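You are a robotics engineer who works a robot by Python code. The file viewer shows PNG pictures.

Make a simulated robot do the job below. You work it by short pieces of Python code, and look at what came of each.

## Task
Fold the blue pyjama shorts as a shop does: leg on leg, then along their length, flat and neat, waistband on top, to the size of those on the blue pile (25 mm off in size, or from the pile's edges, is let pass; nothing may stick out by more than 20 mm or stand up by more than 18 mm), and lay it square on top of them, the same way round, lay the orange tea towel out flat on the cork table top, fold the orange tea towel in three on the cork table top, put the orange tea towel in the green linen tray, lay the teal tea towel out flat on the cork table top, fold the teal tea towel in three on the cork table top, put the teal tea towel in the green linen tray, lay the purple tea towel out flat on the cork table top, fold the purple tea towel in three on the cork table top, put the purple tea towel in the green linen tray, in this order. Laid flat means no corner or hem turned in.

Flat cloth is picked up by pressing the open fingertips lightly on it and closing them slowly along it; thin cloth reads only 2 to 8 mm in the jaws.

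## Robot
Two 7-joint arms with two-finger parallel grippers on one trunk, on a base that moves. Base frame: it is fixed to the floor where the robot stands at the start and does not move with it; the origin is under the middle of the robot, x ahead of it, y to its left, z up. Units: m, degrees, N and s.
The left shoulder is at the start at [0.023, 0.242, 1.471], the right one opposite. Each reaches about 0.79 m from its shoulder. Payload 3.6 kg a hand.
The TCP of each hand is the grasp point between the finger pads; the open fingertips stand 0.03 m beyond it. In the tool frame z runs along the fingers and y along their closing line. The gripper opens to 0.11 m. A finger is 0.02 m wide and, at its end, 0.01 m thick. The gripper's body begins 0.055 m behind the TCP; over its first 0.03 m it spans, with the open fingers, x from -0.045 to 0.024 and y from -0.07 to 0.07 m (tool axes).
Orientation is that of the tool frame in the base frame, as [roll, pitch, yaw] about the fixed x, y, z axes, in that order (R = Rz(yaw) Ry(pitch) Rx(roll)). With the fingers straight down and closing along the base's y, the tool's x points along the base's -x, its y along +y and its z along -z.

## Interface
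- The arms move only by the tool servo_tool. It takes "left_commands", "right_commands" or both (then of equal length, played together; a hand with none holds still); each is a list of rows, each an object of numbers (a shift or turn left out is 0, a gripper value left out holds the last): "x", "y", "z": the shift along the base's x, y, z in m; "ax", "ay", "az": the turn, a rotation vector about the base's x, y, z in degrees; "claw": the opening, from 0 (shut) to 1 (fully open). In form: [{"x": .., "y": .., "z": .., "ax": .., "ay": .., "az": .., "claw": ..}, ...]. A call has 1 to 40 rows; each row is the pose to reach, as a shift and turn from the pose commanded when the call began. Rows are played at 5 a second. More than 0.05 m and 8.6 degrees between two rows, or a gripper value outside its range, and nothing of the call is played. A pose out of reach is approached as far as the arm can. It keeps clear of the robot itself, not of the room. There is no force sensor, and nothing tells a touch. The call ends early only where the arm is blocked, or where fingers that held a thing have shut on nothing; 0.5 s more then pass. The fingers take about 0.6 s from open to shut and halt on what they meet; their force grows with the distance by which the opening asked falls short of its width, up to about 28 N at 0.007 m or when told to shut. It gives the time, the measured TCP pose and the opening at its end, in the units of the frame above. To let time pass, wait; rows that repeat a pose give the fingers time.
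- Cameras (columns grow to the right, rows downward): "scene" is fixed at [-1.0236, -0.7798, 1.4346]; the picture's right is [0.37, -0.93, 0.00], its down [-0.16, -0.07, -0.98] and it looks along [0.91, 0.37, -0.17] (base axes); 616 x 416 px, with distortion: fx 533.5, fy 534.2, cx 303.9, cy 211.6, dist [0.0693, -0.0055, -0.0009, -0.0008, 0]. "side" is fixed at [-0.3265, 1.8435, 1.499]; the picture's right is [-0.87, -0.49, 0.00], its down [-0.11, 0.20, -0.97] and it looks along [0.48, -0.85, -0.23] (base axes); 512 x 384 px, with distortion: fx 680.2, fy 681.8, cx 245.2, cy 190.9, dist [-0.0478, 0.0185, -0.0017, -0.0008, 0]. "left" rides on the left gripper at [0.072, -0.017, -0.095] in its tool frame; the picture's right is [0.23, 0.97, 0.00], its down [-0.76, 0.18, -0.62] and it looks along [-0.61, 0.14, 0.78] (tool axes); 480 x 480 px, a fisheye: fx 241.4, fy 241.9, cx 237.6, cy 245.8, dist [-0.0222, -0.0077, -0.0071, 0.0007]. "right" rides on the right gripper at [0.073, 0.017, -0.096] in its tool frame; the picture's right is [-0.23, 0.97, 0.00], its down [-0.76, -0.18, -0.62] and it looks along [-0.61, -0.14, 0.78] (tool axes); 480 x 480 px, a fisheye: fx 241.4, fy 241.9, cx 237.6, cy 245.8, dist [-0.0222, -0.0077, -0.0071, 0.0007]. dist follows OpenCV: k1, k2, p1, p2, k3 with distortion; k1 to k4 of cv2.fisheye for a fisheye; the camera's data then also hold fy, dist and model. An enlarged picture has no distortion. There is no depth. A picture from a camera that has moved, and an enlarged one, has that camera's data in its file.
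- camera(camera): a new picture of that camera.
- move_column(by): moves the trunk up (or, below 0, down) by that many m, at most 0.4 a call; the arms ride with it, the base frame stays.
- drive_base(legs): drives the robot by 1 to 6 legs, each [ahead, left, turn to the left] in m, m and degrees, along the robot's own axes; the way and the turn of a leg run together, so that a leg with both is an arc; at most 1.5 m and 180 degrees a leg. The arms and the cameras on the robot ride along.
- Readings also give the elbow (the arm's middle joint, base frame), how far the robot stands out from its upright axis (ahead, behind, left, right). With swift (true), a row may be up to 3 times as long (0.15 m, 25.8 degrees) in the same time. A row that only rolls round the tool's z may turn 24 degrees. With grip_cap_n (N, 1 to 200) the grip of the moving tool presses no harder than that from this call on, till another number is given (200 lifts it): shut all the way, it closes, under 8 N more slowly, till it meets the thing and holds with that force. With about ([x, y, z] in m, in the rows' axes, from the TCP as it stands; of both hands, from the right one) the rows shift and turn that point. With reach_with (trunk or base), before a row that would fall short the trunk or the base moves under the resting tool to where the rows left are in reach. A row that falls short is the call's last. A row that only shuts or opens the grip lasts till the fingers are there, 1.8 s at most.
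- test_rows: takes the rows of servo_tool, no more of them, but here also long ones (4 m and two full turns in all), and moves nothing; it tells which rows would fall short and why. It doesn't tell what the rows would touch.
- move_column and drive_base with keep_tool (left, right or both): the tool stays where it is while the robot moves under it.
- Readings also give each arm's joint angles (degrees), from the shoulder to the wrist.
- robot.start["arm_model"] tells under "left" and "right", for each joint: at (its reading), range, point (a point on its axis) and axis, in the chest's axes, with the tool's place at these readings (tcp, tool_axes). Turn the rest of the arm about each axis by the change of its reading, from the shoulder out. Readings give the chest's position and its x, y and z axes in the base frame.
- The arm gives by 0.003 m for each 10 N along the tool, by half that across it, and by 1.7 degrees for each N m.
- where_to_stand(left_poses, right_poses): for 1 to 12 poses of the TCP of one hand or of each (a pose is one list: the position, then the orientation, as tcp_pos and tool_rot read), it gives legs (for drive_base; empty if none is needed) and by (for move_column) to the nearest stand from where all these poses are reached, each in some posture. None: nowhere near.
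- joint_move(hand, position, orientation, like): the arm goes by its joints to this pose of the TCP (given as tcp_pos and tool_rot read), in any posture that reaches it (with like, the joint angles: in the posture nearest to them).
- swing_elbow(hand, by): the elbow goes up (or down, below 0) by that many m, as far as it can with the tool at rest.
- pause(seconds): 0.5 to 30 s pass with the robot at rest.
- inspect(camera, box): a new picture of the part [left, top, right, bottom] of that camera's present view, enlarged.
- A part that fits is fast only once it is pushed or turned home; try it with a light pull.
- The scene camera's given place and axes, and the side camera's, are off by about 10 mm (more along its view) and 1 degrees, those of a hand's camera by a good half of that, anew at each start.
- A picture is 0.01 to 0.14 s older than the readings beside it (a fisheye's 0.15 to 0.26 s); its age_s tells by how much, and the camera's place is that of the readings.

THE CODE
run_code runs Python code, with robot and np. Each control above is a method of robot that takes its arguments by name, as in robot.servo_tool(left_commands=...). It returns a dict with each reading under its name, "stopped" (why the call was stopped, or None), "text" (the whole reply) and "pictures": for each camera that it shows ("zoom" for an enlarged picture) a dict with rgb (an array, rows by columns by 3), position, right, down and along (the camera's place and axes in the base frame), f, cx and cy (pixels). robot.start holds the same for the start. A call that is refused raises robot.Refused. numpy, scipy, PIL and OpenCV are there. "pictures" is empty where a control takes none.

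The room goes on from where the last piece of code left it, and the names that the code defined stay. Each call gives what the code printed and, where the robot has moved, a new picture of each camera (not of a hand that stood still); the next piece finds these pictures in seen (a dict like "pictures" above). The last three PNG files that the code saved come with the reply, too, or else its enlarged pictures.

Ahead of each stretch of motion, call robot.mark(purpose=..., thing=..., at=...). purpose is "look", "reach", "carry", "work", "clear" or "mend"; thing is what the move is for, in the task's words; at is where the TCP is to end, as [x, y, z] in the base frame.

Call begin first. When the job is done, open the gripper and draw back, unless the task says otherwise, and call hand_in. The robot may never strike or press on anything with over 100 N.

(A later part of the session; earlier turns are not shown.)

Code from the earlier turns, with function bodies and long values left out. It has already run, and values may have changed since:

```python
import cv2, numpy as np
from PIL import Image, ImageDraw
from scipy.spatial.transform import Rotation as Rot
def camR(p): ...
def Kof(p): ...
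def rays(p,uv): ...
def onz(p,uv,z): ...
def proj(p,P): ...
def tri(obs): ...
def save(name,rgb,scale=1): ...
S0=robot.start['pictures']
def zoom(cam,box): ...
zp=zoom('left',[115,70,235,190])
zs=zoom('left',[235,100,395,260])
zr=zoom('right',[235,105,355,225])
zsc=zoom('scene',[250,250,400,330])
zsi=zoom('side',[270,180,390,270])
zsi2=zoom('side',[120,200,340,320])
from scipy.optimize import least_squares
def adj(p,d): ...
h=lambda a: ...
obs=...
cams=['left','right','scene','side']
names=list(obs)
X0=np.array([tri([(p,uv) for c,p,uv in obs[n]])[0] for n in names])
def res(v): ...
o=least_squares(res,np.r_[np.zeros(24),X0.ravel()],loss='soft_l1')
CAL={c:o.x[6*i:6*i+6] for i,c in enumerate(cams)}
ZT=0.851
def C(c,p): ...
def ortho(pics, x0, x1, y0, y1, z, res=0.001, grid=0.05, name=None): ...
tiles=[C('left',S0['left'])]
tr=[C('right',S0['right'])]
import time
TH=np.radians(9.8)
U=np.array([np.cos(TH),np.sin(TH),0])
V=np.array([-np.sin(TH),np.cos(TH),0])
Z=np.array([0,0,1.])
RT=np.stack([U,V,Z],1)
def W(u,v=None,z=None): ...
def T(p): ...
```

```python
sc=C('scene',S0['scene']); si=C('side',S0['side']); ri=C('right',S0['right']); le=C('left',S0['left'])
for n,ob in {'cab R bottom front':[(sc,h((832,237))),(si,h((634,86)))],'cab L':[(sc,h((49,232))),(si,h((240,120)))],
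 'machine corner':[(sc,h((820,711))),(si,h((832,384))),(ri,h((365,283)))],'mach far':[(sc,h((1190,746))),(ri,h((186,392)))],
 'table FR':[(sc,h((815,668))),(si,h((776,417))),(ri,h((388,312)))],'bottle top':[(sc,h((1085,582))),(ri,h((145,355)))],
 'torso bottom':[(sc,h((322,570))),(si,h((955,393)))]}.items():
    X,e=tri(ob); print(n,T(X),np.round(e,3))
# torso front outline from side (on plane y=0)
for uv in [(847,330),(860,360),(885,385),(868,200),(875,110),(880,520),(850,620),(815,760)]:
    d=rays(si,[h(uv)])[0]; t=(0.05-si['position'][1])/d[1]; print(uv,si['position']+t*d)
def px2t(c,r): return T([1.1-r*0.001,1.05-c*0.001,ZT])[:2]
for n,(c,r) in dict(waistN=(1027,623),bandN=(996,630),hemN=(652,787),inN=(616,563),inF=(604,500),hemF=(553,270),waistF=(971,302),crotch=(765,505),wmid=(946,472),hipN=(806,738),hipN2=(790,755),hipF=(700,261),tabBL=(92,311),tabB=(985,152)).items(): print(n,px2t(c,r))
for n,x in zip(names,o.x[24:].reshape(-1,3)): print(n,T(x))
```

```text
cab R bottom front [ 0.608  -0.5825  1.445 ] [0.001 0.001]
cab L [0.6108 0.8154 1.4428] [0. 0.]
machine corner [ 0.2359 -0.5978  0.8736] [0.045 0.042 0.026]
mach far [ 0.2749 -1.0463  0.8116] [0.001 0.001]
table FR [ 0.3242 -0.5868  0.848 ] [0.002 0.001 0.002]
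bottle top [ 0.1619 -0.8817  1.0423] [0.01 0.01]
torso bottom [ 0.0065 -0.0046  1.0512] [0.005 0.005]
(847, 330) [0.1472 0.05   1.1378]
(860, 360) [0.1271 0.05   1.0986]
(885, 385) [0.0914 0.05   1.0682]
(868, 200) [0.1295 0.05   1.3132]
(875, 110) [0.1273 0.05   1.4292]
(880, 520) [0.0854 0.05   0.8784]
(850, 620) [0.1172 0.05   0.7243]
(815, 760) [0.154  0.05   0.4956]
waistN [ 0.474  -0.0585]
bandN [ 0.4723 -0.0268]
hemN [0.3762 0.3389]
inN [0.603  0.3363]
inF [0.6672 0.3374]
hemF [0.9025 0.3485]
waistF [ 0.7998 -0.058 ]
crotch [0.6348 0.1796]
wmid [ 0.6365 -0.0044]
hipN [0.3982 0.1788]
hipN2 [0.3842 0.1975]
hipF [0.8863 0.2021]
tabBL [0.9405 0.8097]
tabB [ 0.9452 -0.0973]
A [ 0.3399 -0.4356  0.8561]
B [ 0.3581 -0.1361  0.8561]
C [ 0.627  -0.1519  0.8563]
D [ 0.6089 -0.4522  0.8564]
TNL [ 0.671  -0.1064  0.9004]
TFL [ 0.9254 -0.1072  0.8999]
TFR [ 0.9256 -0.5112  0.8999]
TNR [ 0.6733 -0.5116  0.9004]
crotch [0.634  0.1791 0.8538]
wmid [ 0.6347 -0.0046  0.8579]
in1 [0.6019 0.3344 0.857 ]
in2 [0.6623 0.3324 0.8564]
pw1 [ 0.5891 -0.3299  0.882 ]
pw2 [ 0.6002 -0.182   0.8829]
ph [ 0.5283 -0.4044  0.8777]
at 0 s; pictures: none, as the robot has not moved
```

```python
AM=robot.start['arm_model']
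def fk(hand,q,full=False):
    m=AM[hand]; Rr=np.eye(3); t=np.zeros(3); pts=[]; axs=[]
    for i in range(7):
        a=np.array(m['axis'][i]); a/=np.linalg.norm(a); p=np.array(m['point'][i])
        pts.append(Rr@p+t); axs.append(Rr@a)
        Ri=Rot.from_rotvec(a*np.radians(q[i]-m['at'][i])).as_matrix()
        t=t+Rr@(p-Ri@p); Rr=Rr@Ri
    P=Rr@np.array(m['tcp'])+t; Rt=Rr@np.array(m['tool_axes']).T
    return (P,Rt,np.array(pts),np.array(axs)) if full else (P,Rt)
def ik(hand,P,Rt,q0,it=80):
    q=np.array(q0,float); rg=np.array(AM[hand]['range'])
    for k in range(it):
        p,Rc,pts,axs=fk(hand,q,True)
        e=np.r_[P-p,0.2*Rot.from_matrix(Rt@Rc.T).as_rotvec()]
        if np.linalg.norm(e)<2e-4: break
        J=np.r_[np.cross(axs,p-pts).T,0.2*axs.T]
        dq=np.degrees(J.T@np.linalg.solve(J@J.T+1e-4*np.eye(6),e)); dq*=min(1,12/np.abs(dq).max())
        q=np.clip(q+dq,rg[:,0]+1,rg[:,1]-1)
    return q,np.linalg.norm(e),pts
def rpy(a): return Rot.from_euler('xyz',a,degrees=True).as_matrix()
def torpy(Rm): return Rot.from_matrix(Rm).as_euler('xyz',degrees=True)
for hd in('left','right'):
    P,Rt,pts,axs=fk(hd,AM[hd]['at'],True)
    print(hd,np.linalg.norm(pts[3]-pts[1]),np.linalg.norm(pts[5]-pts[3]),np.linalg.norm(P-pts[5]))
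    print([round(np.linalg.norm(fk(hd,[0,0,0,e,0,0,0],True)[2][5]-pts[1]),3) for e in (2,10,20,30,60,90,120,144)])
    print(fk(hd,[0,0,0,0,0,0,0]))
def orthoT(pics,u0,u1,v0,v1,z,res=0.001,grid=0.05,name=None,marks=None):
    us=np.arange(u1,u0,-res); vs=np.arange(v1,v0,-res)
    Vv,Uu=np.meshgrid(vs,us); P=W(np.stack([Uu.ravel(),Vv.ravel(),np.full(Uu.size,z)],1))
    out=np.zeros(Uu.shape+(3,),np.uint8)
    for p in pics:
        uv=proj(p,P).astype(np.float32).reshape(Uu.shape+(2,)); H,Wd=p['rgb'].shape[:2]
        ok=(uv[...,0]>=1)&(uv[...,0]<Wd-2)&(uv[...,1]>=1)&(uv[...,1]<H-2)
        im=cv2.remap(np.ascontiguousarray(p['rgb']),uv[...,0],uv[...,1],cv2.INTER_CUBIC); out[ok]=im[ok]
    if name:
        im=Image.fromarray(out.copy()); d=ImageDraw.Draw(im,'RGBA')
        if grid:
            for x in np.arange(np.ceil(u0/grid)*grid,u1,grid):
                r=(u1-x)/res; d.line([(0,r),(im.width,r)],fill=(255,255,255,60)); d.text((2,r-11),'%.2f'%x,fill=(255,255,0,255))
            for y in np.arange(np.ceil(v0/grid)*grid,v1,grid):
                c=(v1-y)/res; d.line([(c,0),(c,im.height)],fill=(255,255,255,60)); d.text((c+2,2),'%.2f'%y,fill=(255,255,0,255))
        for mk in (marks or []):
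            pp=[((v1-b)/res,(u1-a)/res) for a,b in np.array(mk).reshape(-1,2)]
            if len(pp)==1: d.ellipse([pp[0][0]-4,pp[0][1]-4,pp[0][0]+4,pp[0][1]+4],outline=(255,0,0,255))
            else: d.line(pp,fill=(255,0,0,255))
        im.save(name)
    return out
_=orthoT([C('left',zp)],0.30,0.70,-0.5,-0.1,0.882,0.0005,0.05,'a.png')
_=orthoT(tiles,0.28,1.0,-0.6,0.9,ZT,0.001,0.05,'b.png')
```

```text
left 0.31336537779403767 0.2894805174791561 0.19002236710450693
[np.float64(0.601), np.float64(0.603), np.float64(0.601), np.float64(0.595), np.float64(0.549), np.float64(0.466), np.float64(0.351), np.float64(0.242)]
(array([ 0.0198,  0.2417, -0.7899]), array([[-1.    ,  0.    ,  0.0004],
       [ 0.    ,  1.    , -0.0003],
       [-0.0004, -0.0003, -1.    ]]))
right 0.3134073866391792 0.2895106215668088 0.19004012734156964
[np.float64(0.601), np.float64(0.603), np.float64(0.601), np.float64(0.595), np.float64(0.549), np.float64(0.466), np.float64(0.351), np.float64(0.242)]
(array([ 0.0198, -0.2413, -0.7898]), array([[-1.    ,  0.    ,  0.0003],
       [ 0.0001,  1.    , -0.0001],
       [-0.0003, -0.0001, -1.    ]]))
at 0 s; pictures: a.png, b.png
```

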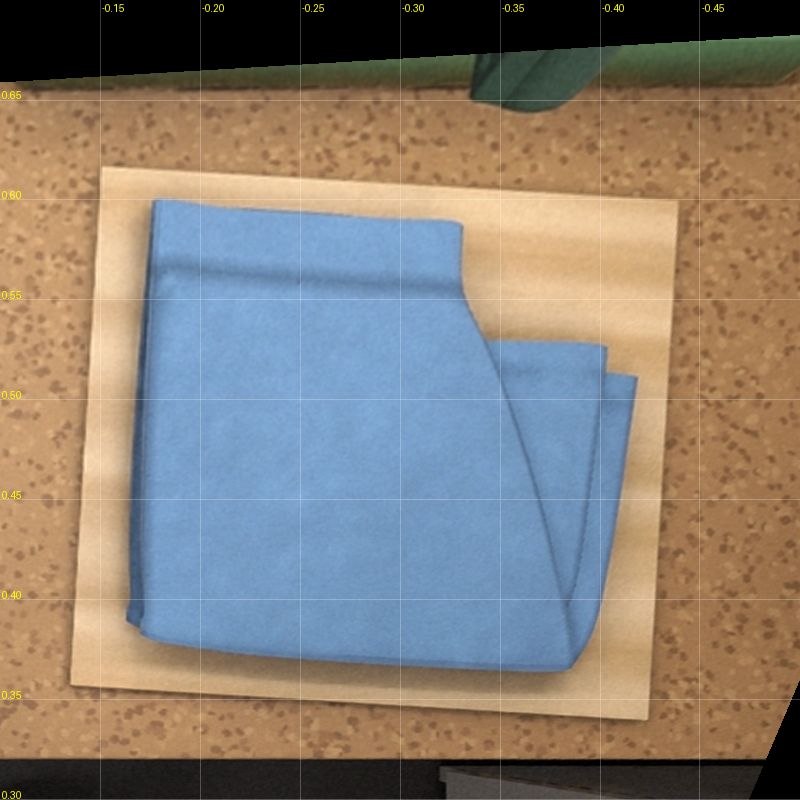

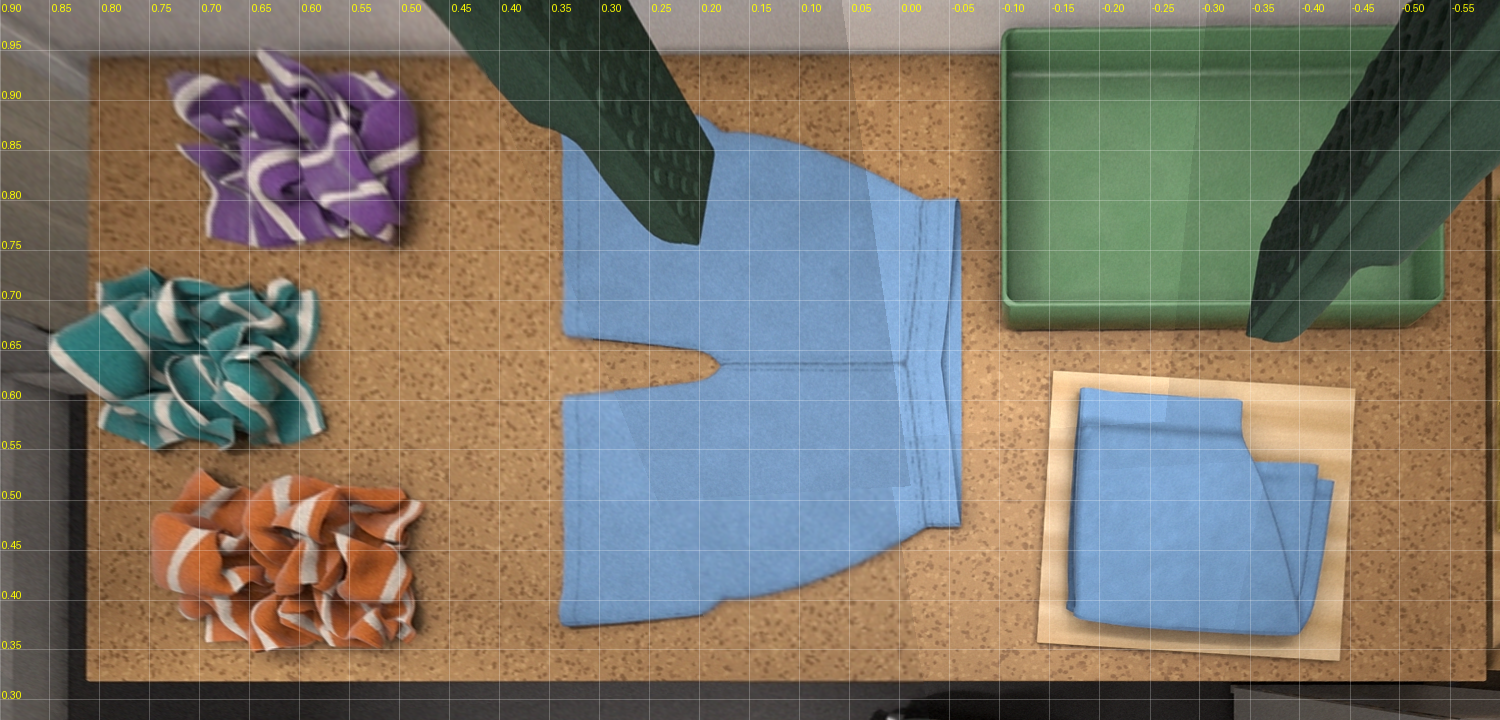

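```python
def Rz(a): return Rot.from_euler('z',a,degrees=True).as_matrix()
def Rv(v): return Rot.from_rotvec(np.radians(v)).as_matrix()
NOM=np.diag([-1.,1,-1])
def ori(yaw=0,fwd=0,left=0):
    # table-frame orientation: yaw from nominal, then fingers leaned toward +u (fwd) and +v (left)
    return Rv(np.array([left,-fwd,0.]))@Rz(yaw)@NOM
def ik_all(hand,P,Rt,n=60,seed=0):
    rs=np.random.RandomState(seed); rg=np.array(AM[hand]['range']); out=[]
    for i in range(n):
        q,e,pts=ik(hand,P,Rt,rs.uniform(rg[:,0]*.7,rg[:,1]*.7),60)
        if e<1e-3: out.append((q,pts[3]))
    return out
chest=np.array([0.13,0.05,1.27])
for hd,P,Rt in [('left',[0.39,0.32,0.88],ori(-90)),('left',[0.70,0.32,0.89],ori(-90)),('right',[0.48,-0.04,0.88],ori(90)),('right',[0.62,-0.04,0.89],ori(90)),('right',[0.62,-0.04,0.89],ori(180)),('left',[0.49,-0.04,0.89],ori(0))]:
    print(hd,P)
    for q0 in ([20,30,0,90,0,-60,0],[20,30,0,90,0,60,0],[30,60,-40,90,60,-60,0],[30,60,40,90,-60,-60,0],[30,60,-40,90,-60,60,0],[30,60,40,90,60,60,0]):
        q,e,pts=ik(hd,np.array(P)-chest,Rt,q0,200); print('  ',np.round(q),round(e,4),pts[3]+chest)
```

```text
left [0.39, 0.32, 0.88]
   [  -4.   41.  -21.  128.   84. -130.   -4.] 0.0 [0.158  0.4874 1.0254]
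   [ -65.  137.   22.  130. -139.   48.  171.] 0.0877 [0.3759 0.4949 1.346 ]
   [  23.   62.  -59.  128.   81. -100.    1.] 0.0 [0.2303 0.5559 1.1218]
   [  -5.  -22.   20.  128.   43. -152.  -58.] 0.0002 [0.1523 0.1842 0.976 ]
   [  33.   64.  -70.  128. -157.   95.  125.] 0.0 [0.2457 0.5608 1.1409]
   [ -8. -13.  14. 128.  97. 161.  -3.] 0.0002 [0.137  0.2285 0.9636]
left [0.7, 0.32, 0.89]
   [  54.   12.  -28.   41.   64. -108.  -47.] 0.0 [0.413  0.3454 1.1092]
   [  78.   21. -110.   41. -100.   77.   87.] 0.0002 [0.4411 0.3793 1.1956]
   [ 61.  20. -58.  41.  87. -99. -44.] 0.0 [0.4208 0.3729 1.1359]
   [  53.   -4.   19.   41.   19. -111.  -63.] 0.0 [0.4139 0.2813 1.1023]
   [  70.   22.  -86.   41. -125.   87.   84.] 0.0 [0.4312 0.3829 1.1673]
   [ 53.  -4.  21.  41. 125. 111.  44.] 0.0 [0.4144 0.2785 1.1033]
right [0.48, -0.04, 0.88]
   [   9.   -8.  -21.  104.   63. -156.   -3.] 0.0 [ 0.2262 -0.1379  0.9712]
   [  73.   26. -108.  104.   92.  -83.   18.] 0.0001 [ 0.4275 -0.3033  1.1785]
   [  41.   25.  -68.  104.   88. -119.   18.] 0.0 [ 0.351  -0.2987  1.0556]
   [   5.  -22.  -10.  104.   37. -147.  -27.] 0.0002 [ 0.2044 -0.0699  0.9867]
   [  52.   28.  -82.  104. -159.  107.  131.] 0.0 [ 0.3805 -0.3107  1.0953]
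   [  8. -12. -18. 104. 105. 154.  40.] 0.0 [ 0.2191 -0.1197  0.9732]
right [0.62, -0.04, 0.89]
   [  37.   -5.  -23.   68.   58. -131.  -18.] 0.0001 [ 0.3569 -0.1534  1.0384]
   [  96.    1. -146.   68.  -68.   50.  125.] 0.0002 [ 0.4627 -0.1809  1.2781]
   [  53.   13.  -63.   68.   87. -110.   -8.] 0.0 [ 0.4063 -0.2346  1.0959]
   [  34.  -22.    3.   68.   25. -128.  -39.] 0.0002 [ 0.3349 -0.0761  1.0455]
   [  65.   16.  -85.   68. -140.   95.  115.] 0.0001 [ 0.4302 -0.2493  1.1435]
   [ 34. -19.  -2.  68. 118. 130.  52.] 0.0001 [ 0.3375 -0.0898  1.041 ]
right [0.62, -0.04, 0.89]
   [  56.   14.  -68.   68.   89. -107.  -97.] 0.0 [ 0.4122 -0.2398  1.1064]
   [  68.   16.  -89.   68. -136.   92.   27.] 0.0 [ 0.4343 -0.2497  1.1531]
   [  59.   15.  -73.   68.   91. -104.  -97.] 0.0 [ 0.4176 -0.2437  1.1165]
   [  45.  -22.   49.   98.  -33. -119.  171.] 0.3824 [ 0.3744 -0.0951  1.0744]
   [  70.   16.  -94.   68. -130.   88.   29.] 0.0 [ 0.439  -0.2494  1.1651]
   [ 34. -18.  -3.  68. 119. 130. -38.] 0.0001 [ 0.3383 -0.0936  1.04  ]
left [0.49, -0.04, 0.89]
   [  24.  -22.  -39.   75.   52. -137.   96.] 0.0002 [0.2866 0.1579 1.0224]
   [  24.  -22.  -39.   75.   52. -137.   96.] 0.0002 [0.2866 0.1579 1.0224]
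   [  35.  -12.  -56.   75.   71. -131.  108.] 0.0 [0.3367 0.2015 1.0357]
   [  24.  -22.  -39.   75.   52. -137.   96.] 0.0002 [0.2866 0.1579 1.0224]
   [  40.   -4.  -63.   85. -163.  121.  171.] 0.1834 [0.358  0.2447 1.0411]
   [  54.   -5.  -82.   75. -163.  111. -139.] 0.0001 [0.4024 0.2355 1.094 ]
at 0 s; pictures: none, as the robot has not moved
```

```python
from scipy.interpolate import PchipInterpolator, CubicHermiteSpline
TIP=0.03
ST={}; LAST={}; LOG=[]
def s2pose(s):
    Rt=ori(*s[3:6]); return W(np.array(s[:3])-TIP*Rt[:,2]), RT@Rt
def pose2s(P,Rb,yaw0=0):
    Rt=RT.T@Rb; zt=Rt[:,2]; ax=np.cross([0,0,-1.],zt); n=np.linalg.norm(ax)
    rv=np.degrees(np.arctan2(n,-zt[2]))*ax/max(n,1e-9)
    Y=Rv(rv).T@Rt@NOM; yaw=np.degrees(np.arctan2(Y[1,0],Y[0,0])); yaw+=360*np.round((yaw0-yaw)/360)
    return np.r_[T(P)+TIP*zt,yaw,-rv[1],rv[0]]
def meas(hd,r=None):
    r=r or LAST; return np.r_[pose2s(np.array(r[hd+'_tcp_pos']),rpy(r[hd+'_tool_rot']),ST[hd][3] if hd in ST else 0),r[hd+'_finger_gap']]
def note(r,sync=(),show=True):
    LAST.update({k:v for k,v in r.items() if k!='pictures'})
    for hd in sync:
        m=meas(hd); cl=ST[hd][6] if hd in ST else 1.; ST[hd]=np.r_[m[:6],cl]
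    if show: status(r)
def status(r=None):
    r=r or LAST
    if r.get('stopped'): print('STOPPED:',r['stopped'])
    for hd in('left','right'):
        m=meas(hd); print(hd,'tip',np.round(m[:3],4),'ang',np.round(m[3:6],1),'gap',m[6],'err',np.round(m[:3]-ST[hd][:3],4),'q',np.round(LAST[hd+'_joint angles']).astype(int),'elb',np.round(T(LAST[hd+'_elbow']),2))
    print('t',LAST['clock'],'chest',np.round(T(LAST['chest position']),3),'base',LAST['robot x, y, heading'])
note(robot.start,('left','right'))
def mark(purpose,thing,s): robot.mark(purpose=purpose,thing=thing,at=[float(x) for x in s2pose(np.r_[s,0,0,0][:6])[0]])
def spline(s0,keys):
    # keys: list of (n_rows, state)
    t=np.r_[0,np.cumsum([k[0] for k in keys])]; Y=np.array([s0]+[k[1] for k in keys],float)
    d=PchipInterpolator(t,Y).derivative()(t); d[0]*=0.5; d[-1]*=0.3
    return CubicHermiteSpline(t,Y,d)(np.arange(1,t[-1]+1))
def rows_of(hd,seq,s0=None):
    P0,R0=s2pose(ST[hd] if s0 is None else s0); out=[]
    for s in seq:
        P,Rb=s2pose(s); d=P-P0; a=np.degrees(Rot.from_matrix(Rb@R0.T).as_rotvec())
        out.append(dict(x=float(d[0]),y=float(d[1]),z=float(d[2]),ax=float(a[0]),ay=float(a[1]),az=float(a[2]),claw=float(np.clip(s[6],0,1))))
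    return out
def steps(hd,seq):
    ps=[s2pose(ST[hd])]+[s2pose(s) for s in seq]
    return max(np.linalg.norm(b[0]-a[0]) for a,b in zip(ps,ps[1:])), max(np.degrees(Rot.from_matrix(b[1]@a[1].T).magnitude()) for a,b in zip(ps,ps[1:]))
def play(left=None,right=None,test=False,show=True,**kw):
    seqs={k:np.array(v) for k,v in(('left',left),('right',right)) if v is not None}
    n=max(len(v) for v in seqs.values())
    for k in seqs:
        if len(seqs[k])<n: seqs[k]=np.vstack([seqs[k],np.repeat(seqs[k][-1:],n-len(seqs[k]),0)])
        if show: print(k,'rows',n,'max step',np.round(steps(k,seqs[k]),3))
    if test:
        idx=np.unique(np.linspace(0,n-1,min(n,40)).round().astype(int))
        r=robot.test_rows(**{k+'_commands':rows_of(k,v[idx]) for k,v in seqs.items()}); print(r['text']); return r
    for i in range(0,n,40):
        r=robot.servo_tool(**{k+'_commands':rows_of(k,v[i:i+40]) for k,v in seqs.items()},**kw)
        for k,v in seqs.items(): ST[k]=v[i:i+40][-1].copy()
        if r['stopped']:
            note(r,list(seqs)); print(r['text']); return r
        note(r,show=False)
    if show: status(r)
    return r
def go(left=None,right=None,**kw):
    return play(None if left is None else spline(ST['left'],left),None if right is None else spline(ST['right'],right),**kw)
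def jmove(hd,s,like=None):
    P,Rb=s2pose(s); kw={} if like is None else dict(like=[float(x) for x in like])
    r=robot.joint_move(hand=hd,position=[float(x) for x in P],orientation=[float(x) for x in torpy(Rb)],**kw)
    ST[hd]=np.r_[s[:6],ST[hd][6]]; note(r,(hd,) if r['stopped'] else ()); return r
def drive(legs,**kw):
    r=robot.drive_base(legs=legs,**kw); note(r,('left','right')); return r
def column(by,**kw):
    r=robot.move_column(by=by,**kw); note(r,('left','right')); return r
robot.mark(purpose='reach',thing='blue pyjama shorts',at=list(map(float,W(0.39,0.32,1.05))))
r=column(-0.2); print(r['text'])
```

```text
left tip [ 0.4283 -0.0952  1.4015] ang [-9.4  0.3 -0.1] gap 0.11 err [0. 0. 0.] q [ 119    4 -102   75  -95  108 -146] elb [0.34 0.18 1.61]
right tip [ 0.2394 -0.4081  1.4513] ang [-9.8  0.5 -0.4] gap 0.11 err [0. 0. 0.] q [   5  131   11  117  164 -101   58] elb [-0.05 -0.47  1.68]
t 0.0 chest [ 0.004 -0.001  1.471] base [0.0005, 0.0034, -0.1]
left tip [ 0.4278 -0.095   1.2028] ang [-9.4  0.4 -0.2] gap 0.11 err [0. 0. 0.] q [ 125    6 -102   82  -92  105 -141] elb [0.36 0.19 1.42]
right tip [ 0.2511 -0.4117  1.2417] ang [-9.8 -1.  -0.1] gap 0.11 err [0. 0. 0.] q [  10  128   12  119  164 -104   62] elb [-0.02 -0.49  1.47]
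t 3.0 chest [ 0.029 -0.005  1.271] base [0.0005, 0.0034, -0.1]
clock: 3.0
left_tcp_pos: [0.4375, -0.0208, 1.2328]
left_tool_rot: [-179.9, 0.4, -179.6]
left_finger_gap: 0.11
left_joint angles: [125.3, 6.0, -102.0, 81.9, -92.0, 104.8, -140.8]
left_elbow: [0.3218, 0.2459, 1.4239]
right_tcp_pos: [0.318, -0.3628, 1.2717]
right_tool_rot: [-179.7, -1.0, 180.0]
right_finger_gap: 0.11
right_joint angles: [10.1, 127.6, 11.5, 119.3, 163.9, -104.4, 62.5]
right_elbow: [0.0601, -0.485, 1.466]
trunk travel left (down, up): [-0.384, 0.379]
robot x, y, heading: [0.0005, 0.0034, -0.1]
stands out: [0.49, 0.28, 0.31, 0.56]
chest position: [0.0298, -0.0004, 1.2706]
chest axes: [[0.9966, 0.0, -0.0825], [0.0, 1.0, 0.0002], [0.0825, -0.0002, 0.9966]]
the right hand was carried 0.013 m aside
at 3 s; pictures: scene, right, left, side
```

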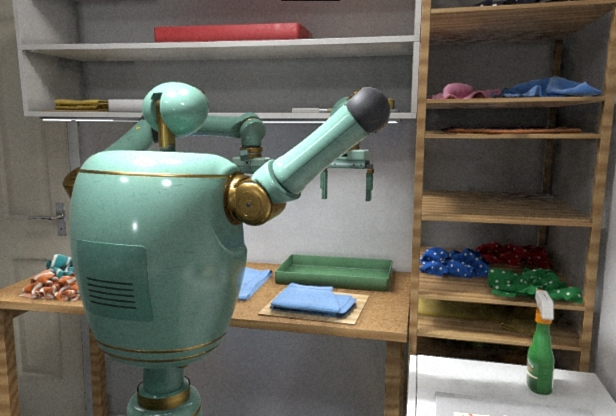

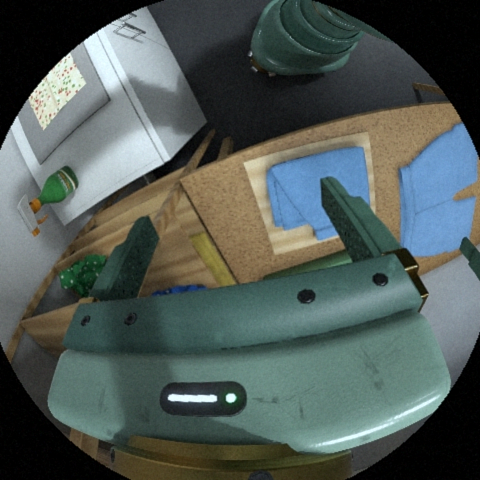

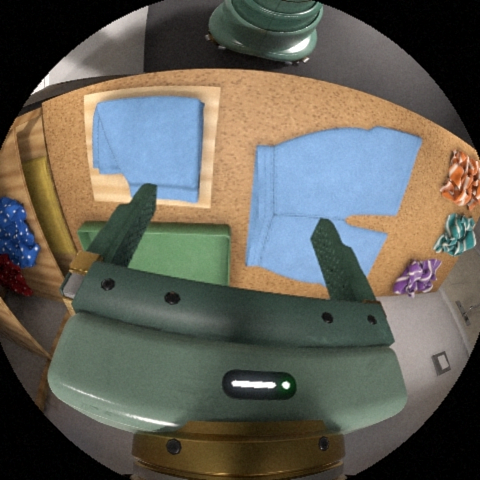

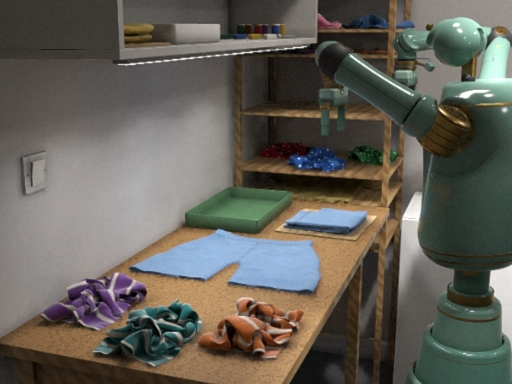

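```python
def snap(cam): return robot.camera(camera=cam)['pictures'][cam]
def cover(cam,u0,u1,v0,v1,z=None,size=120,base=None):
    z=ZT if z is None else z
    p=base or snap(cam); H,Wd=p['rgb'].shape[:2]
    g=np.array([[u,v,z] for u in np.linspace(u0,u1,40) for v in np.linspace(v0,v1,40)])
    uv=proj(C(cam,p),W(g)); ok=(uv[:,0]>2)&(uv[:,0]<Wd-2)&(uv[:,1]>2)&(uv[:,1]<H-2)
    if cam in('left','right'): ok&=(uv[:,1]<300)&(np.hypot(uv[:,0]-237,uv[:,1]-245)<235)
    uv=uv[ok]; out=[p]
    if len(uv)==0: return out
    lo=uv.min(0); hi=uv.max(0); st=size*0.85; hs=size*H/Wd; sv=hs*0.85
    nx=max(1,int(np.ceil((hi[0]-lo[0])/st))); ny=max(1,int(np.ceil((hi[1]-lo[1])/sv)))
    c0=(lo+hi)/2
    for i in range(nx):
        for j in range(ny):
            c=c0+np.array([(i-(nx-1)/2)*st,(j-(ny-1)/2)*sv])
            if not np.any((np.abs(uv[:,0]-c[0])<st/2+2)&(np.abs(uv[:,1]-c[1])<sv/2+2)): continue
            l=np.clip(c[0]-size/2,0,Wd-size); t=np.clip(c[1]-hs/2,0,H-hs)
            try: out.append(zoom(cam,[l,t,l+size,t+hs]))
            except robot.Refused as e: print('refused',e)
    return out
VIEWS=[]
def unadj(cam,p): 
    q=dict(p); b=S0[cam]
    for k in('position','right','down','along'): q[k]=b[k]
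    return q
VIEWS.append(('left',[unadj('left',p) for p in tiles]))
VIEWS.append(('right',[unadj('right',p) for p in tr]+[zr]))
t0=time.time()
VIEWS.append(('left',cover('left',0.32,0.94,-0.58,0.8)))
VIEWS.append(('right',cover('right',0.32,0.94,-0.58,0.5)))
print(time.time()-t0,[len(v[1]) for v in VIEWS])
# ready poses, given for the robot before its drive (base axes = table axes after the drive)
def prepose(rel,yaw):
    P=np.array(rel,float); Rb=ori(yaw); return pose2s(P,Rb,yaw)
robot.mark(purpose='reach',thing='blue pyjama shorts',at=[0.28,0.27,1.06])
r=jmove('left',prepose([0.28,0.27,1.06],-90),like=[30,65,-60,128,81,-100,0])
robot.mark(purpose='reach',thing='blue pyjama shorts',at=[0.37,-0.09,1.06])
r=jmove('right',prepose([0.37,-0.09,1.06],90),like=[65,28,-95,104,90,-95,18])
print(time.time()-t0)
```

```text
14.268041372299194 [9, 5, 16, 7]
Traceback (most recent call last):
  File "code12", line 37, in <module>
    r=jmove('left',prepose([0.28,0.27,1.06],-90),like=[30,65,-60,128,81,-100,0])
  File "code11", line 62, in jmove
    r=robot.joint_move(hand=hd,position=[float(x) for x in P],orientation=[float(x) for x in torpy(Rb)],**kw)
Refused: it found no way there; nothing moved
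at 3 s; pictures: scene, side, 044_zoom.png, 045_zoom.png, 046_zoom.png
```

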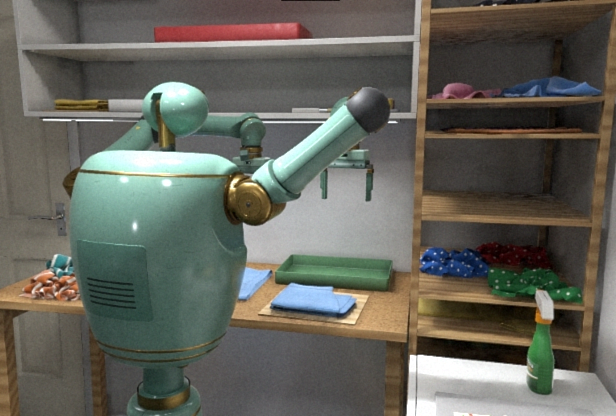

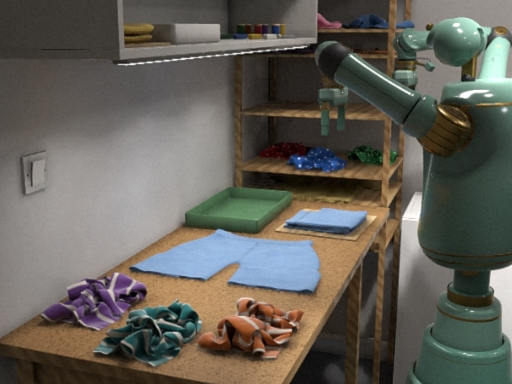

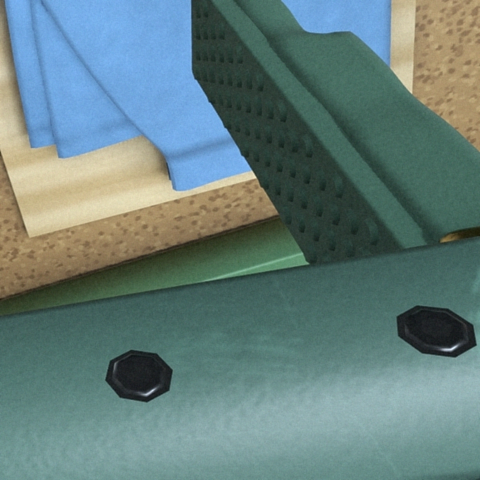

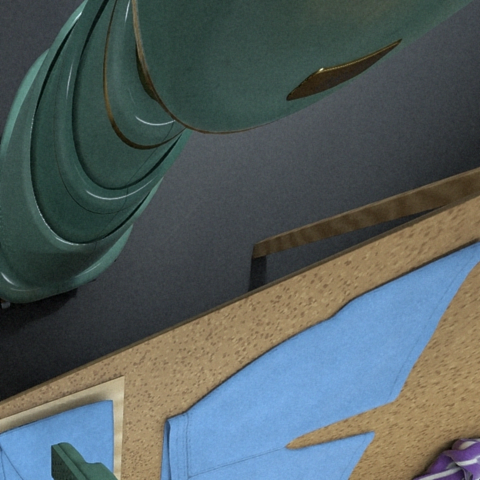

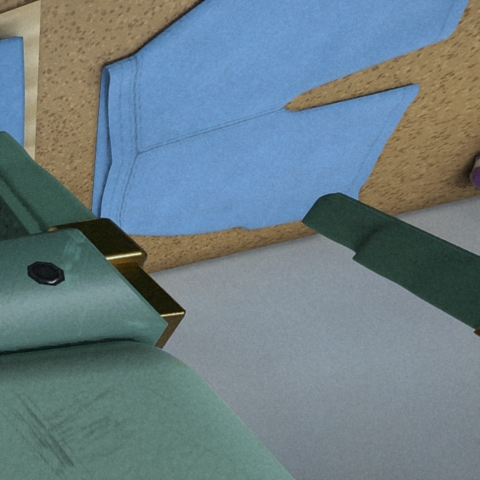

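```python
def chestT():
    return np.array(LAST['chest position']),np.array(LAST['chest axes']).T
def ikw(hd,s,q0=None,ch=None):
    c,Rc=ch or chestT(); P,Rb=s2pose(s); q,e,pts=ik(hd,Rc.T@(P-c),Rc.T@Rb,LAST[hd+'_joint angles'] if q0 is None else q0,200)
    return q,e,T(c+Rc@pts[3])
def done(): save('z.png',np.zeros((8,8,3)))
for hd,s,q0s in [('left',prepose([0.34,0.27,1.04],-90),([30,65,-60,128,81,-100,0],[60,70,-90,128,90,-100,0],[110,30,-110,128,-100,100,100])),('right',prepose([0.38,-0.09,1.04],90),([65,28,-95,104,90,-95,18],))]:
    for q0 in q0s: print(hd,ikw(hd,s,q0))
print(fk('left',LAST['left_joint angles'])[0]@chestT()[1].T+chestT()[0])
```

```text
left (array([  57.4863,   63.8764,  -56.2386,  132.7336,  121.6997, -124.4719,   16.6331]), np.float64(3.0595932667029343e-06), array([0.27  , 0.472 , 1.1857]))
left (array([  78.4868,   67.3666,  -80.3471,  132.737 ,  117.2832, -109.8656,   10.3048]), np.float64(2.7061771103638263e-06), array([0.2768, 0.4784, 1.2329]))
left (array([ 111.2981,   65.2162, -117.5747,  132.7389, -120.3119,   90.8921,  129.3341]), np.float64(7.227231030720749e-05), array([0.2855, 0.4723, 1.3003]))
right (array([  87.791 ,   30.5561,  -89.8242,  116.4903,  118.2237, -109.0192,   30.9983]), np.float64(4.094823157964179e-06), array([ 0.2621, -0.4261,  1.2352]))
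[ 0.4371 -0.0207  1.2329]
at 3 s; pictures: none, as the robot has not moved
```

```python
t0=time.time()
robot.mark(purpose='reach',thing='blue pyjama shorts',at=[0.34,0.27,1.04])
r=jmove('left',prepose([0.34,0.27,1.04],-90),like=[78,67,-80,133,117,-110,10])
robot.mark(purpose='reach',thing='blue pyjama shorts',at=[0.38,-0.09,1.04])
r=jmove('right',prepose([0.38,-0.09,1.04],90),like=[88,30,-90,116,118,-109,31])
print(time.time()-t0)
```

```text
left tip [0.3812 0.2088 1.0095] ang [-99.6   0.2  -0.1] gap 0.11 err [ 0.0002  0.0006 -0.0005] q [  77   68  -79  133  117 -110   10] elb [0.28 0.48 1.23]
right tip [ 0.2516 -0.4114  1.2405] ang [-9.8 -1.1 -0.1] gap 0.11 err [ 0.0005  0.0003 -0.0012] q [  10  127   12  120  164 -104   63] elb [-0.02 -0.49  1.47]
t 7.5 chest [ 0.03  -0.005  1.271] base [0.0005, 0.0034, -0.1]
Traceback (most recent call last):
  File "code14", line 6, in <module>
    r=jmove('right',prepose([0.38,-0.09,1.04],90),like=[88,30,-90,116,118,-109,31])
  File "code11", line 62, in jmove
    r=robot.joint_move(hand=hd,position=[float(x) for x in P],orientation=[float(x) for x in torpy(Rb)],**kw)
Refused: it found no way there; nothing moved
at 7 s; pictures: scene, left, side
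```

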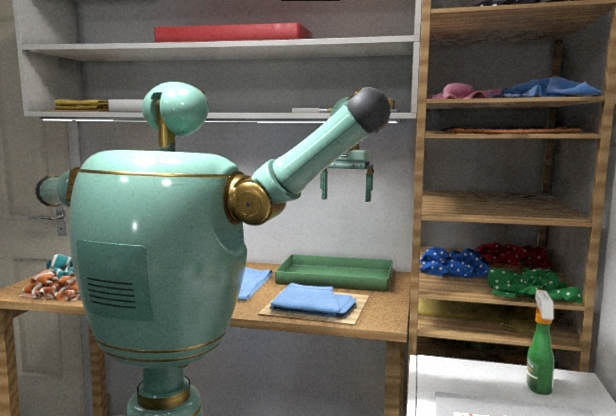

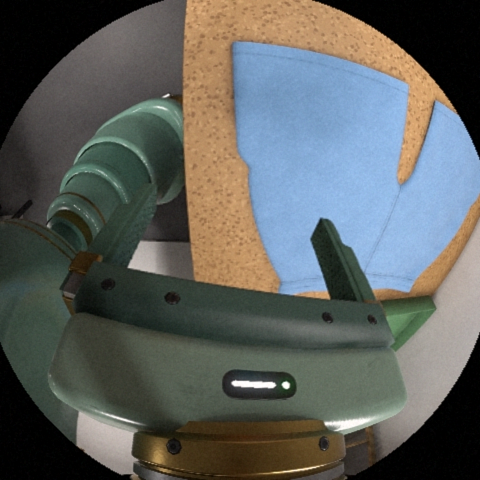

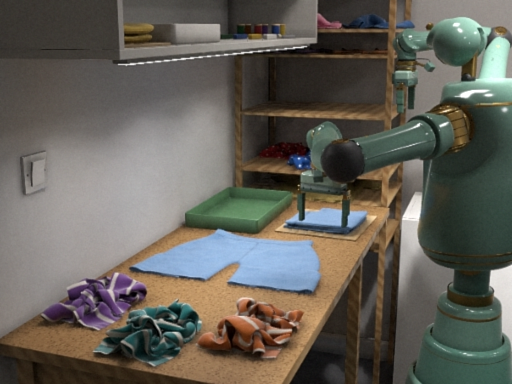

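```python
VIEWS.append(('left',cover('left',0.32,0.75,-0.1,0.5,size=160)))
sR=np.r_[prepose([0.38,-0.09,1.04],90),1]
r=go(right=[(16,sR)],test=True)
print({k:v for k,v in r.items() if k not in('text','pictures')})
done()
```

```text
right rows 16 max step [0.03  7.322]
right hand would fall short: row 14, 15, 16 (row 14: joint 1, 2 at its end (1 is at the shoulder); short by 0.02 m and 5.0 degrees; another posture of the arm reaches the last pose; with reach_with the robot looks for a place from which the rows are in reach)
{'stopped': None, 'right hand would fall short': 'row 14, 15, 16 (row 14: joint 1, 2 at its end (1 is at the shoulder); short by 0.02 m and 5.0 degrees; another posture of the arm reaches the last pose; with reach_with the robot looks for a place from which the rows are in reach)'}
at 7 s; pictures: scene, side, z.png
```

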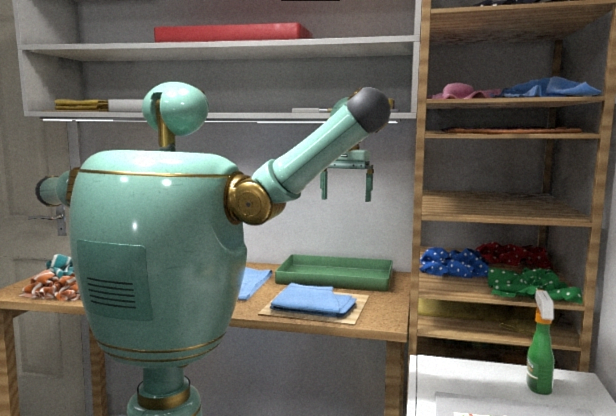

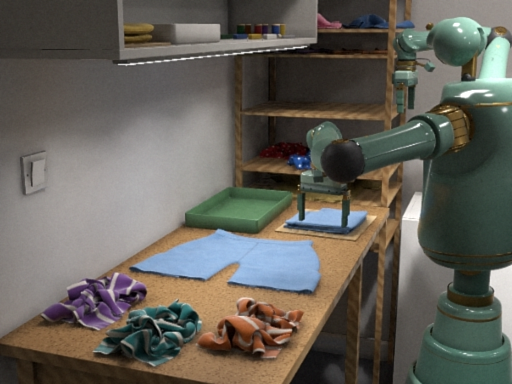

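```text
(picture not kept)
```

```python
def jpath(hd,q1,q0=None):
    q0=np.array(LAST[hd+'_joint angles'] if q0 is None else q0); c,Rc=chestT()
    Ps=np.array([c+Rc@fk(hd,q0+(q1-q0)*t)[0] for t in np.linspace(0,1,21)])
    d=Ps[-1]-Ps[0]; t=np.clip((Ps-Ps[0])@d/(d@d),0,1); dev=np.linalg.norm(Ps-Ps[0]-t[:,None]*d,axis=1).max()
    return round(dev,3),round(min(Ps[0,2],Ps[-1,2])-Ps[:,2].min(),3),np.round(T(Ps[::5]),2).tolist()
for rel in ([0.38,-0.09,1.04],[0.38,-0.15,1.04],[0.36,-0.25,1.04]):
  for q0 in ([88,30,-90,116,118,-109,31],[78,67,-80,133,117,-110,10],[110,50,-110,120,110,-100,10],[60,50,-60,120,110,-120,10]):
    q,e,el=ikw('right',prepose(rel,90),q0); print(rel,np.round(q),round(e,4),jpath('right',q))
```

```text
[0.38, -0.09, 1.04] [  88.   31.  -90.  117.  118. -109.   31.] 0.0 (np.float64(0.116), np.float64(0.0), [[0.25, -0.41, 1.27], [0.25, -0.45, 1.18], [0.3, -0.38, 1.1], [0.34, -0.26, 1.06], [0.36, -0.15, 1.04]])
[0.38, -0.09, 1.04] [  84.   31.  -86.  117.  119. -114.   33.] 0.0001 (np.float64(0.119), np.float64(0.0), [[0.25, -0.41, 1.27], [0.25, -0.45, 1.18], [0.29, -0.39, 1.09], [0.34, -0.27, 1.05], [0.36, -0.15, 1.04]])
[0.38, -0.09, 1.04] [ 103.   29. -107.  117.  117.  -90.   23.] 0.0001 (np.float64(0.101), np.float64(0.0), [[0.25, -0.41, 1.27], [0.26, -0.45, 1.18], [0.31, -0.36, 1.1], [0.35, -0.22, 1.07], [0.36, -0.15, 1.04]])
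[0.38, -0.09, 1.04] [  74.   29.  -75.  117.  122. -128.   39.] 0.0 (np.float64(0.128), np.float64(0.002), [[0.25, -0.41, 1.27], [0.24, -0.46, 1.18], [0.28, -0.4, 1.09], [0.33, -0.28, 1.04], [0.36, -0.15, 1.04]])
[0.38, -0.15, 1.04] [  87.   42.  -89.  121.  118. -109.   25.] 0.0001 (np.float64(0.109), np.float64(0.0), [[0.25, -0.41, 1.27], [0.24, -0.46, 1.19], [0.28, -0.41, 1.1], [0.32, -0.3, 1.06], [0.35, -0.21, 1.04]])
[0.38, -0.15, 1.04] [  83.   42.  -84.  121.  119. -114.   27.] 0.0001 (np.float64(0.112), np.float64(0.0), [[0.25, -0.41, 1.27], [0.24, -0.46, 1.19], [0.27, -0.41, 1.1], [0.32, -0.31, 1.06], [0.35, -0.21, 1.04]])
[0.38, -0.15, 1.04] [ 103.   40. -108.  121.  116.  -91.   17.] 0.0 (np.float64(0.096), np.float64(0.0), [[0.25, -0.41, 1.27], [0.25, -0.45, 1.19], [0.29, -0.38, 1.11], [0.33, -0.27, 1.06], [0.35, -0.21, 1.04]])
[0.38, -0.15, 1.04] [  71.   40.  -71.  121.  122. -128.   33.] 0.0 (np.float64(0.119), np.float64(0.0), [[0.25, -0.41, 1.27], [0.24, -0.46, 1.19], [0.27, -0.42, 1.1], [0.31, -0.32, 1.05], [0.35, -0.21, 1.04]])
[0.36, -0.25, 1.04] [  84.   62.  -86.  129.  117. -108.   11.] 0.0 (np.float64(0.097), np.float64(0.0), [[0.25, -0.41, 1.27], [0.23, -0.46, 1.2], [0.25, -0.44, 1.12], [0.28, -0.37, 1.06], [0.31, -0.31, 1.04]])
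[0.36, -0.25, 1.04] [  79.   62.  -81.  129.  118. -111.   13.] 0.0 (np.float64(0.098), np.float64(0.0), [[0.25, -0.41, 1.27], [0.23, -0.46, 1.2], [0.24, -0.44, 1.12], [0.28, -0.38, 1.07], [0.31, -0.31, 1.04]])
[0.36, -0.25, 1.04] [ 105.   60. -110.  129.  115.  -93.    6.] 0.0 (np.float64(0.091), np.float64(0.0), [[0.25, -0.41, 1.27], [0.23, -0.46, 1.2], [0.26, -0.42, 1.11], [0.29, -0.35, 1.06], [0.31, -0.31, 1.04]])
[0.36, -0.25, 1.04] [  64.   59.  -62.  129.  121. -124.   18.] 0.0 (np.float64(0.099), np.float64(0.0), [[0.25, -0.41, 1.27], [0.23, -0.46, 1.2], [0.24, -0.44, 1.12], [0.27, -0.39, 1.07], [0.31, -0.31, 1.04]])
at 7 s; pictures: none, as the robot has not moved
```

```python
for rel,like in (([0.38,-0.09,1.04],[103,29,-107,117,117,-90,23]),([0.38,-0.15,1.04],[95,41,-98,121,117,-100,21]),([0.36,-0.25,1.04],[84,62,-86,129,117,-108,11])):
    try:
        robot.mark(purpose='reach',thing='blue pyjama shorts',at=rel)
        r=jmove('right',prepose(rel,90),like=like); print('ok',rel); break
    except robot.Refused as e: print(rel,e)
```

```text
[0.38, -0.09, 1.04] it found no way there; nothing moved
left tip [0.3813 0.2085 1.0097] ang [-99.7   0.2  -0.1] gap 0.11 err [ 0.0003  0.0003 -0.0003] q [  78   68  -79  133  117 -110   11] elb [0.28 0.48 1.23]
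right tip [ 0.3491 -0.2122  1.009 ] ang [80.1  0.  -0. ] gap 0.11 err [ 0.0001  0.0003 -0.001 ] q [  95   41  -99  122  117 -100   21] elb [ 0.23 -0.47  1.27]
t 10.6 chest [ 0.03  -0.005  1.271] base [0.0005, 0.0034, -0.1]
ok [0.38, -0.15, 1.04]
at 11 s; pictures: scene, right, side
```

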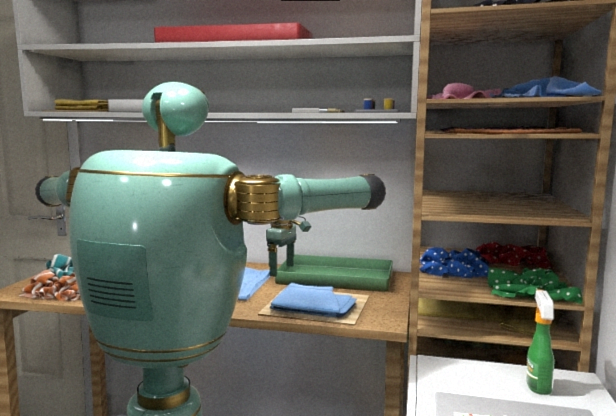

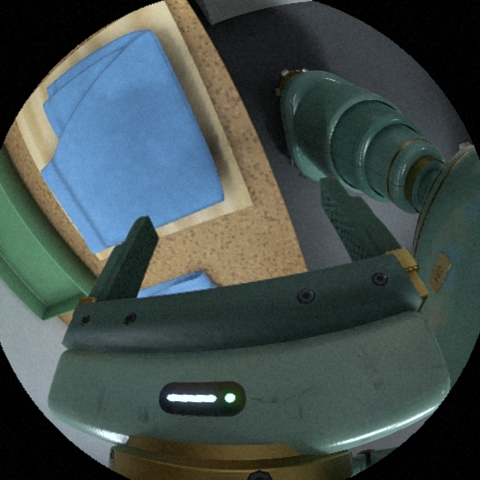

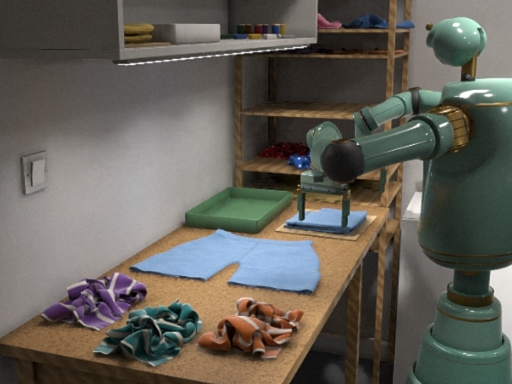

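```python
VIEWS.append(('right',cover('right',0.32,0.75,-0.58,0.1,size=160)))
def leg_to(u,v,hd=9.8):
    x,y,a=LAST['robot x, y, heading']; d=W(u,v,0)[:2]-[x,y]; ar=np.radians(a)
    return [float(d[0]*np.cos(ar)+d[1]*np.sin(ar)),float(-d[0]*np.sin(ar)+d[1]*np.cos(ar)),float(hd-a)]
mark('reach','blue pyjama shorts',[0.45,0.32,1.01])
lg=leg_to(0.11,0.05); print(lg)
r=drive([lg]); print(r['text'])
VIEWS.append(('left',cover('left',0.32,0.75,-0.1,0.55,size=160)))
VIEWS.append(('right',cover('right',0.32,0.75,-0.5,0.2,size=160)))
done()
```

```text
[0.09927150574104206, 0.06476679985278563, 9.9]
left tip [0.4428 0.3248 1.0101] ang [-89.8   0.2  -0.1] gap 0.11 err [0. 0. 0.] q [  78   68  -79  133  117 -110   10] elb [0.29 0.57 1.23]
right tip [ 0.4836 -0.0949  1.0102] ang [90.   0.1  0. ] gap 0.11 err [0. 0. 0.] q [  95   41  -98  121  117 -100   21] elb [ 0.41 -0.37  1.27]
t 12.5 chest [0.133 0.054 1.271] base [0.0937, 0.0668, 9.9]
clock: 12.5
left_tcp_pos: [0.3809, 0.3955, 1.0401]
left_tool_rot: [179.8, 0.1, 100.0]
left_finger_gap: 0.11
left_joint angles: [77.5, 67.5, -79.3, 133.0, 117.0, -110.0, 10.5]
left_elbow: [0.192, 0.6161, 1.2318]
right_tcp_pos: [0.4926, -0.0112, 1.0402]
right_tool_rot: [-179.9, 0.0, -80.2]
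right_finger_gap: 0.11
right_joint angles: [95.3, 41.4, -98.5, 121.4, 116.8, -99.7, 21.0]
right_elbow: [0.4641, -0.296, 1.2679]
trunk travel left (down, up): [-0.385, 0.379]
robot x, y, heading: [0.0937, 0.0668, 9.9]
stands out: [0.45, 0.31, 0.58, 0.49]
chest position: [0.1216, 0.0763, 1.2711]
chest axes: [[0.9819, 0.1707, -0.0819], [-0.1713, 0.9852, 0.0006], [0.0808, 0.0135, 0.9966]]
at 12 s; pictures: scene, right, left, side, z.png
```

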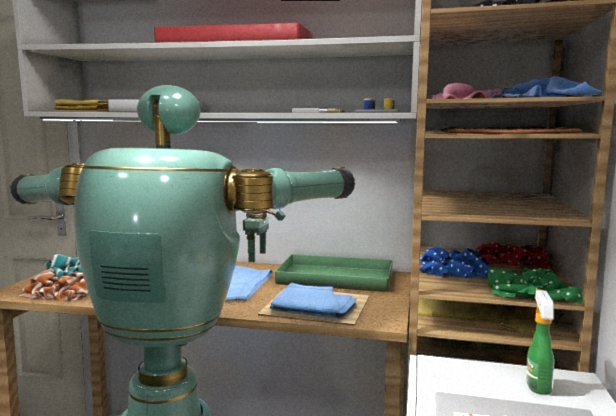

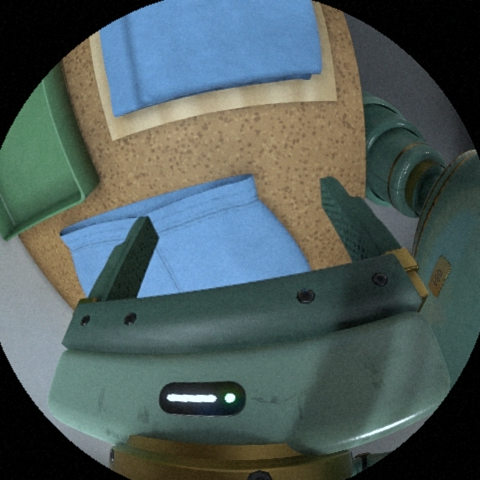

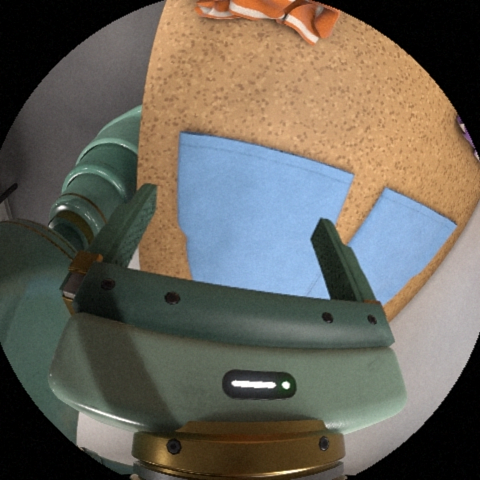

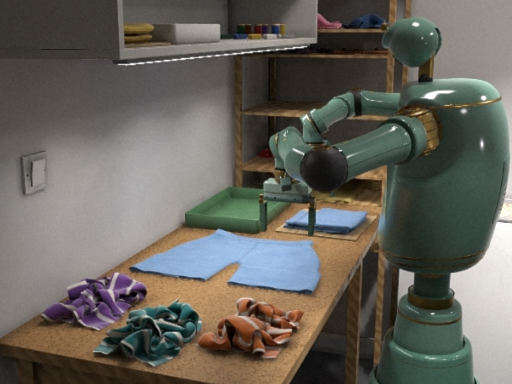

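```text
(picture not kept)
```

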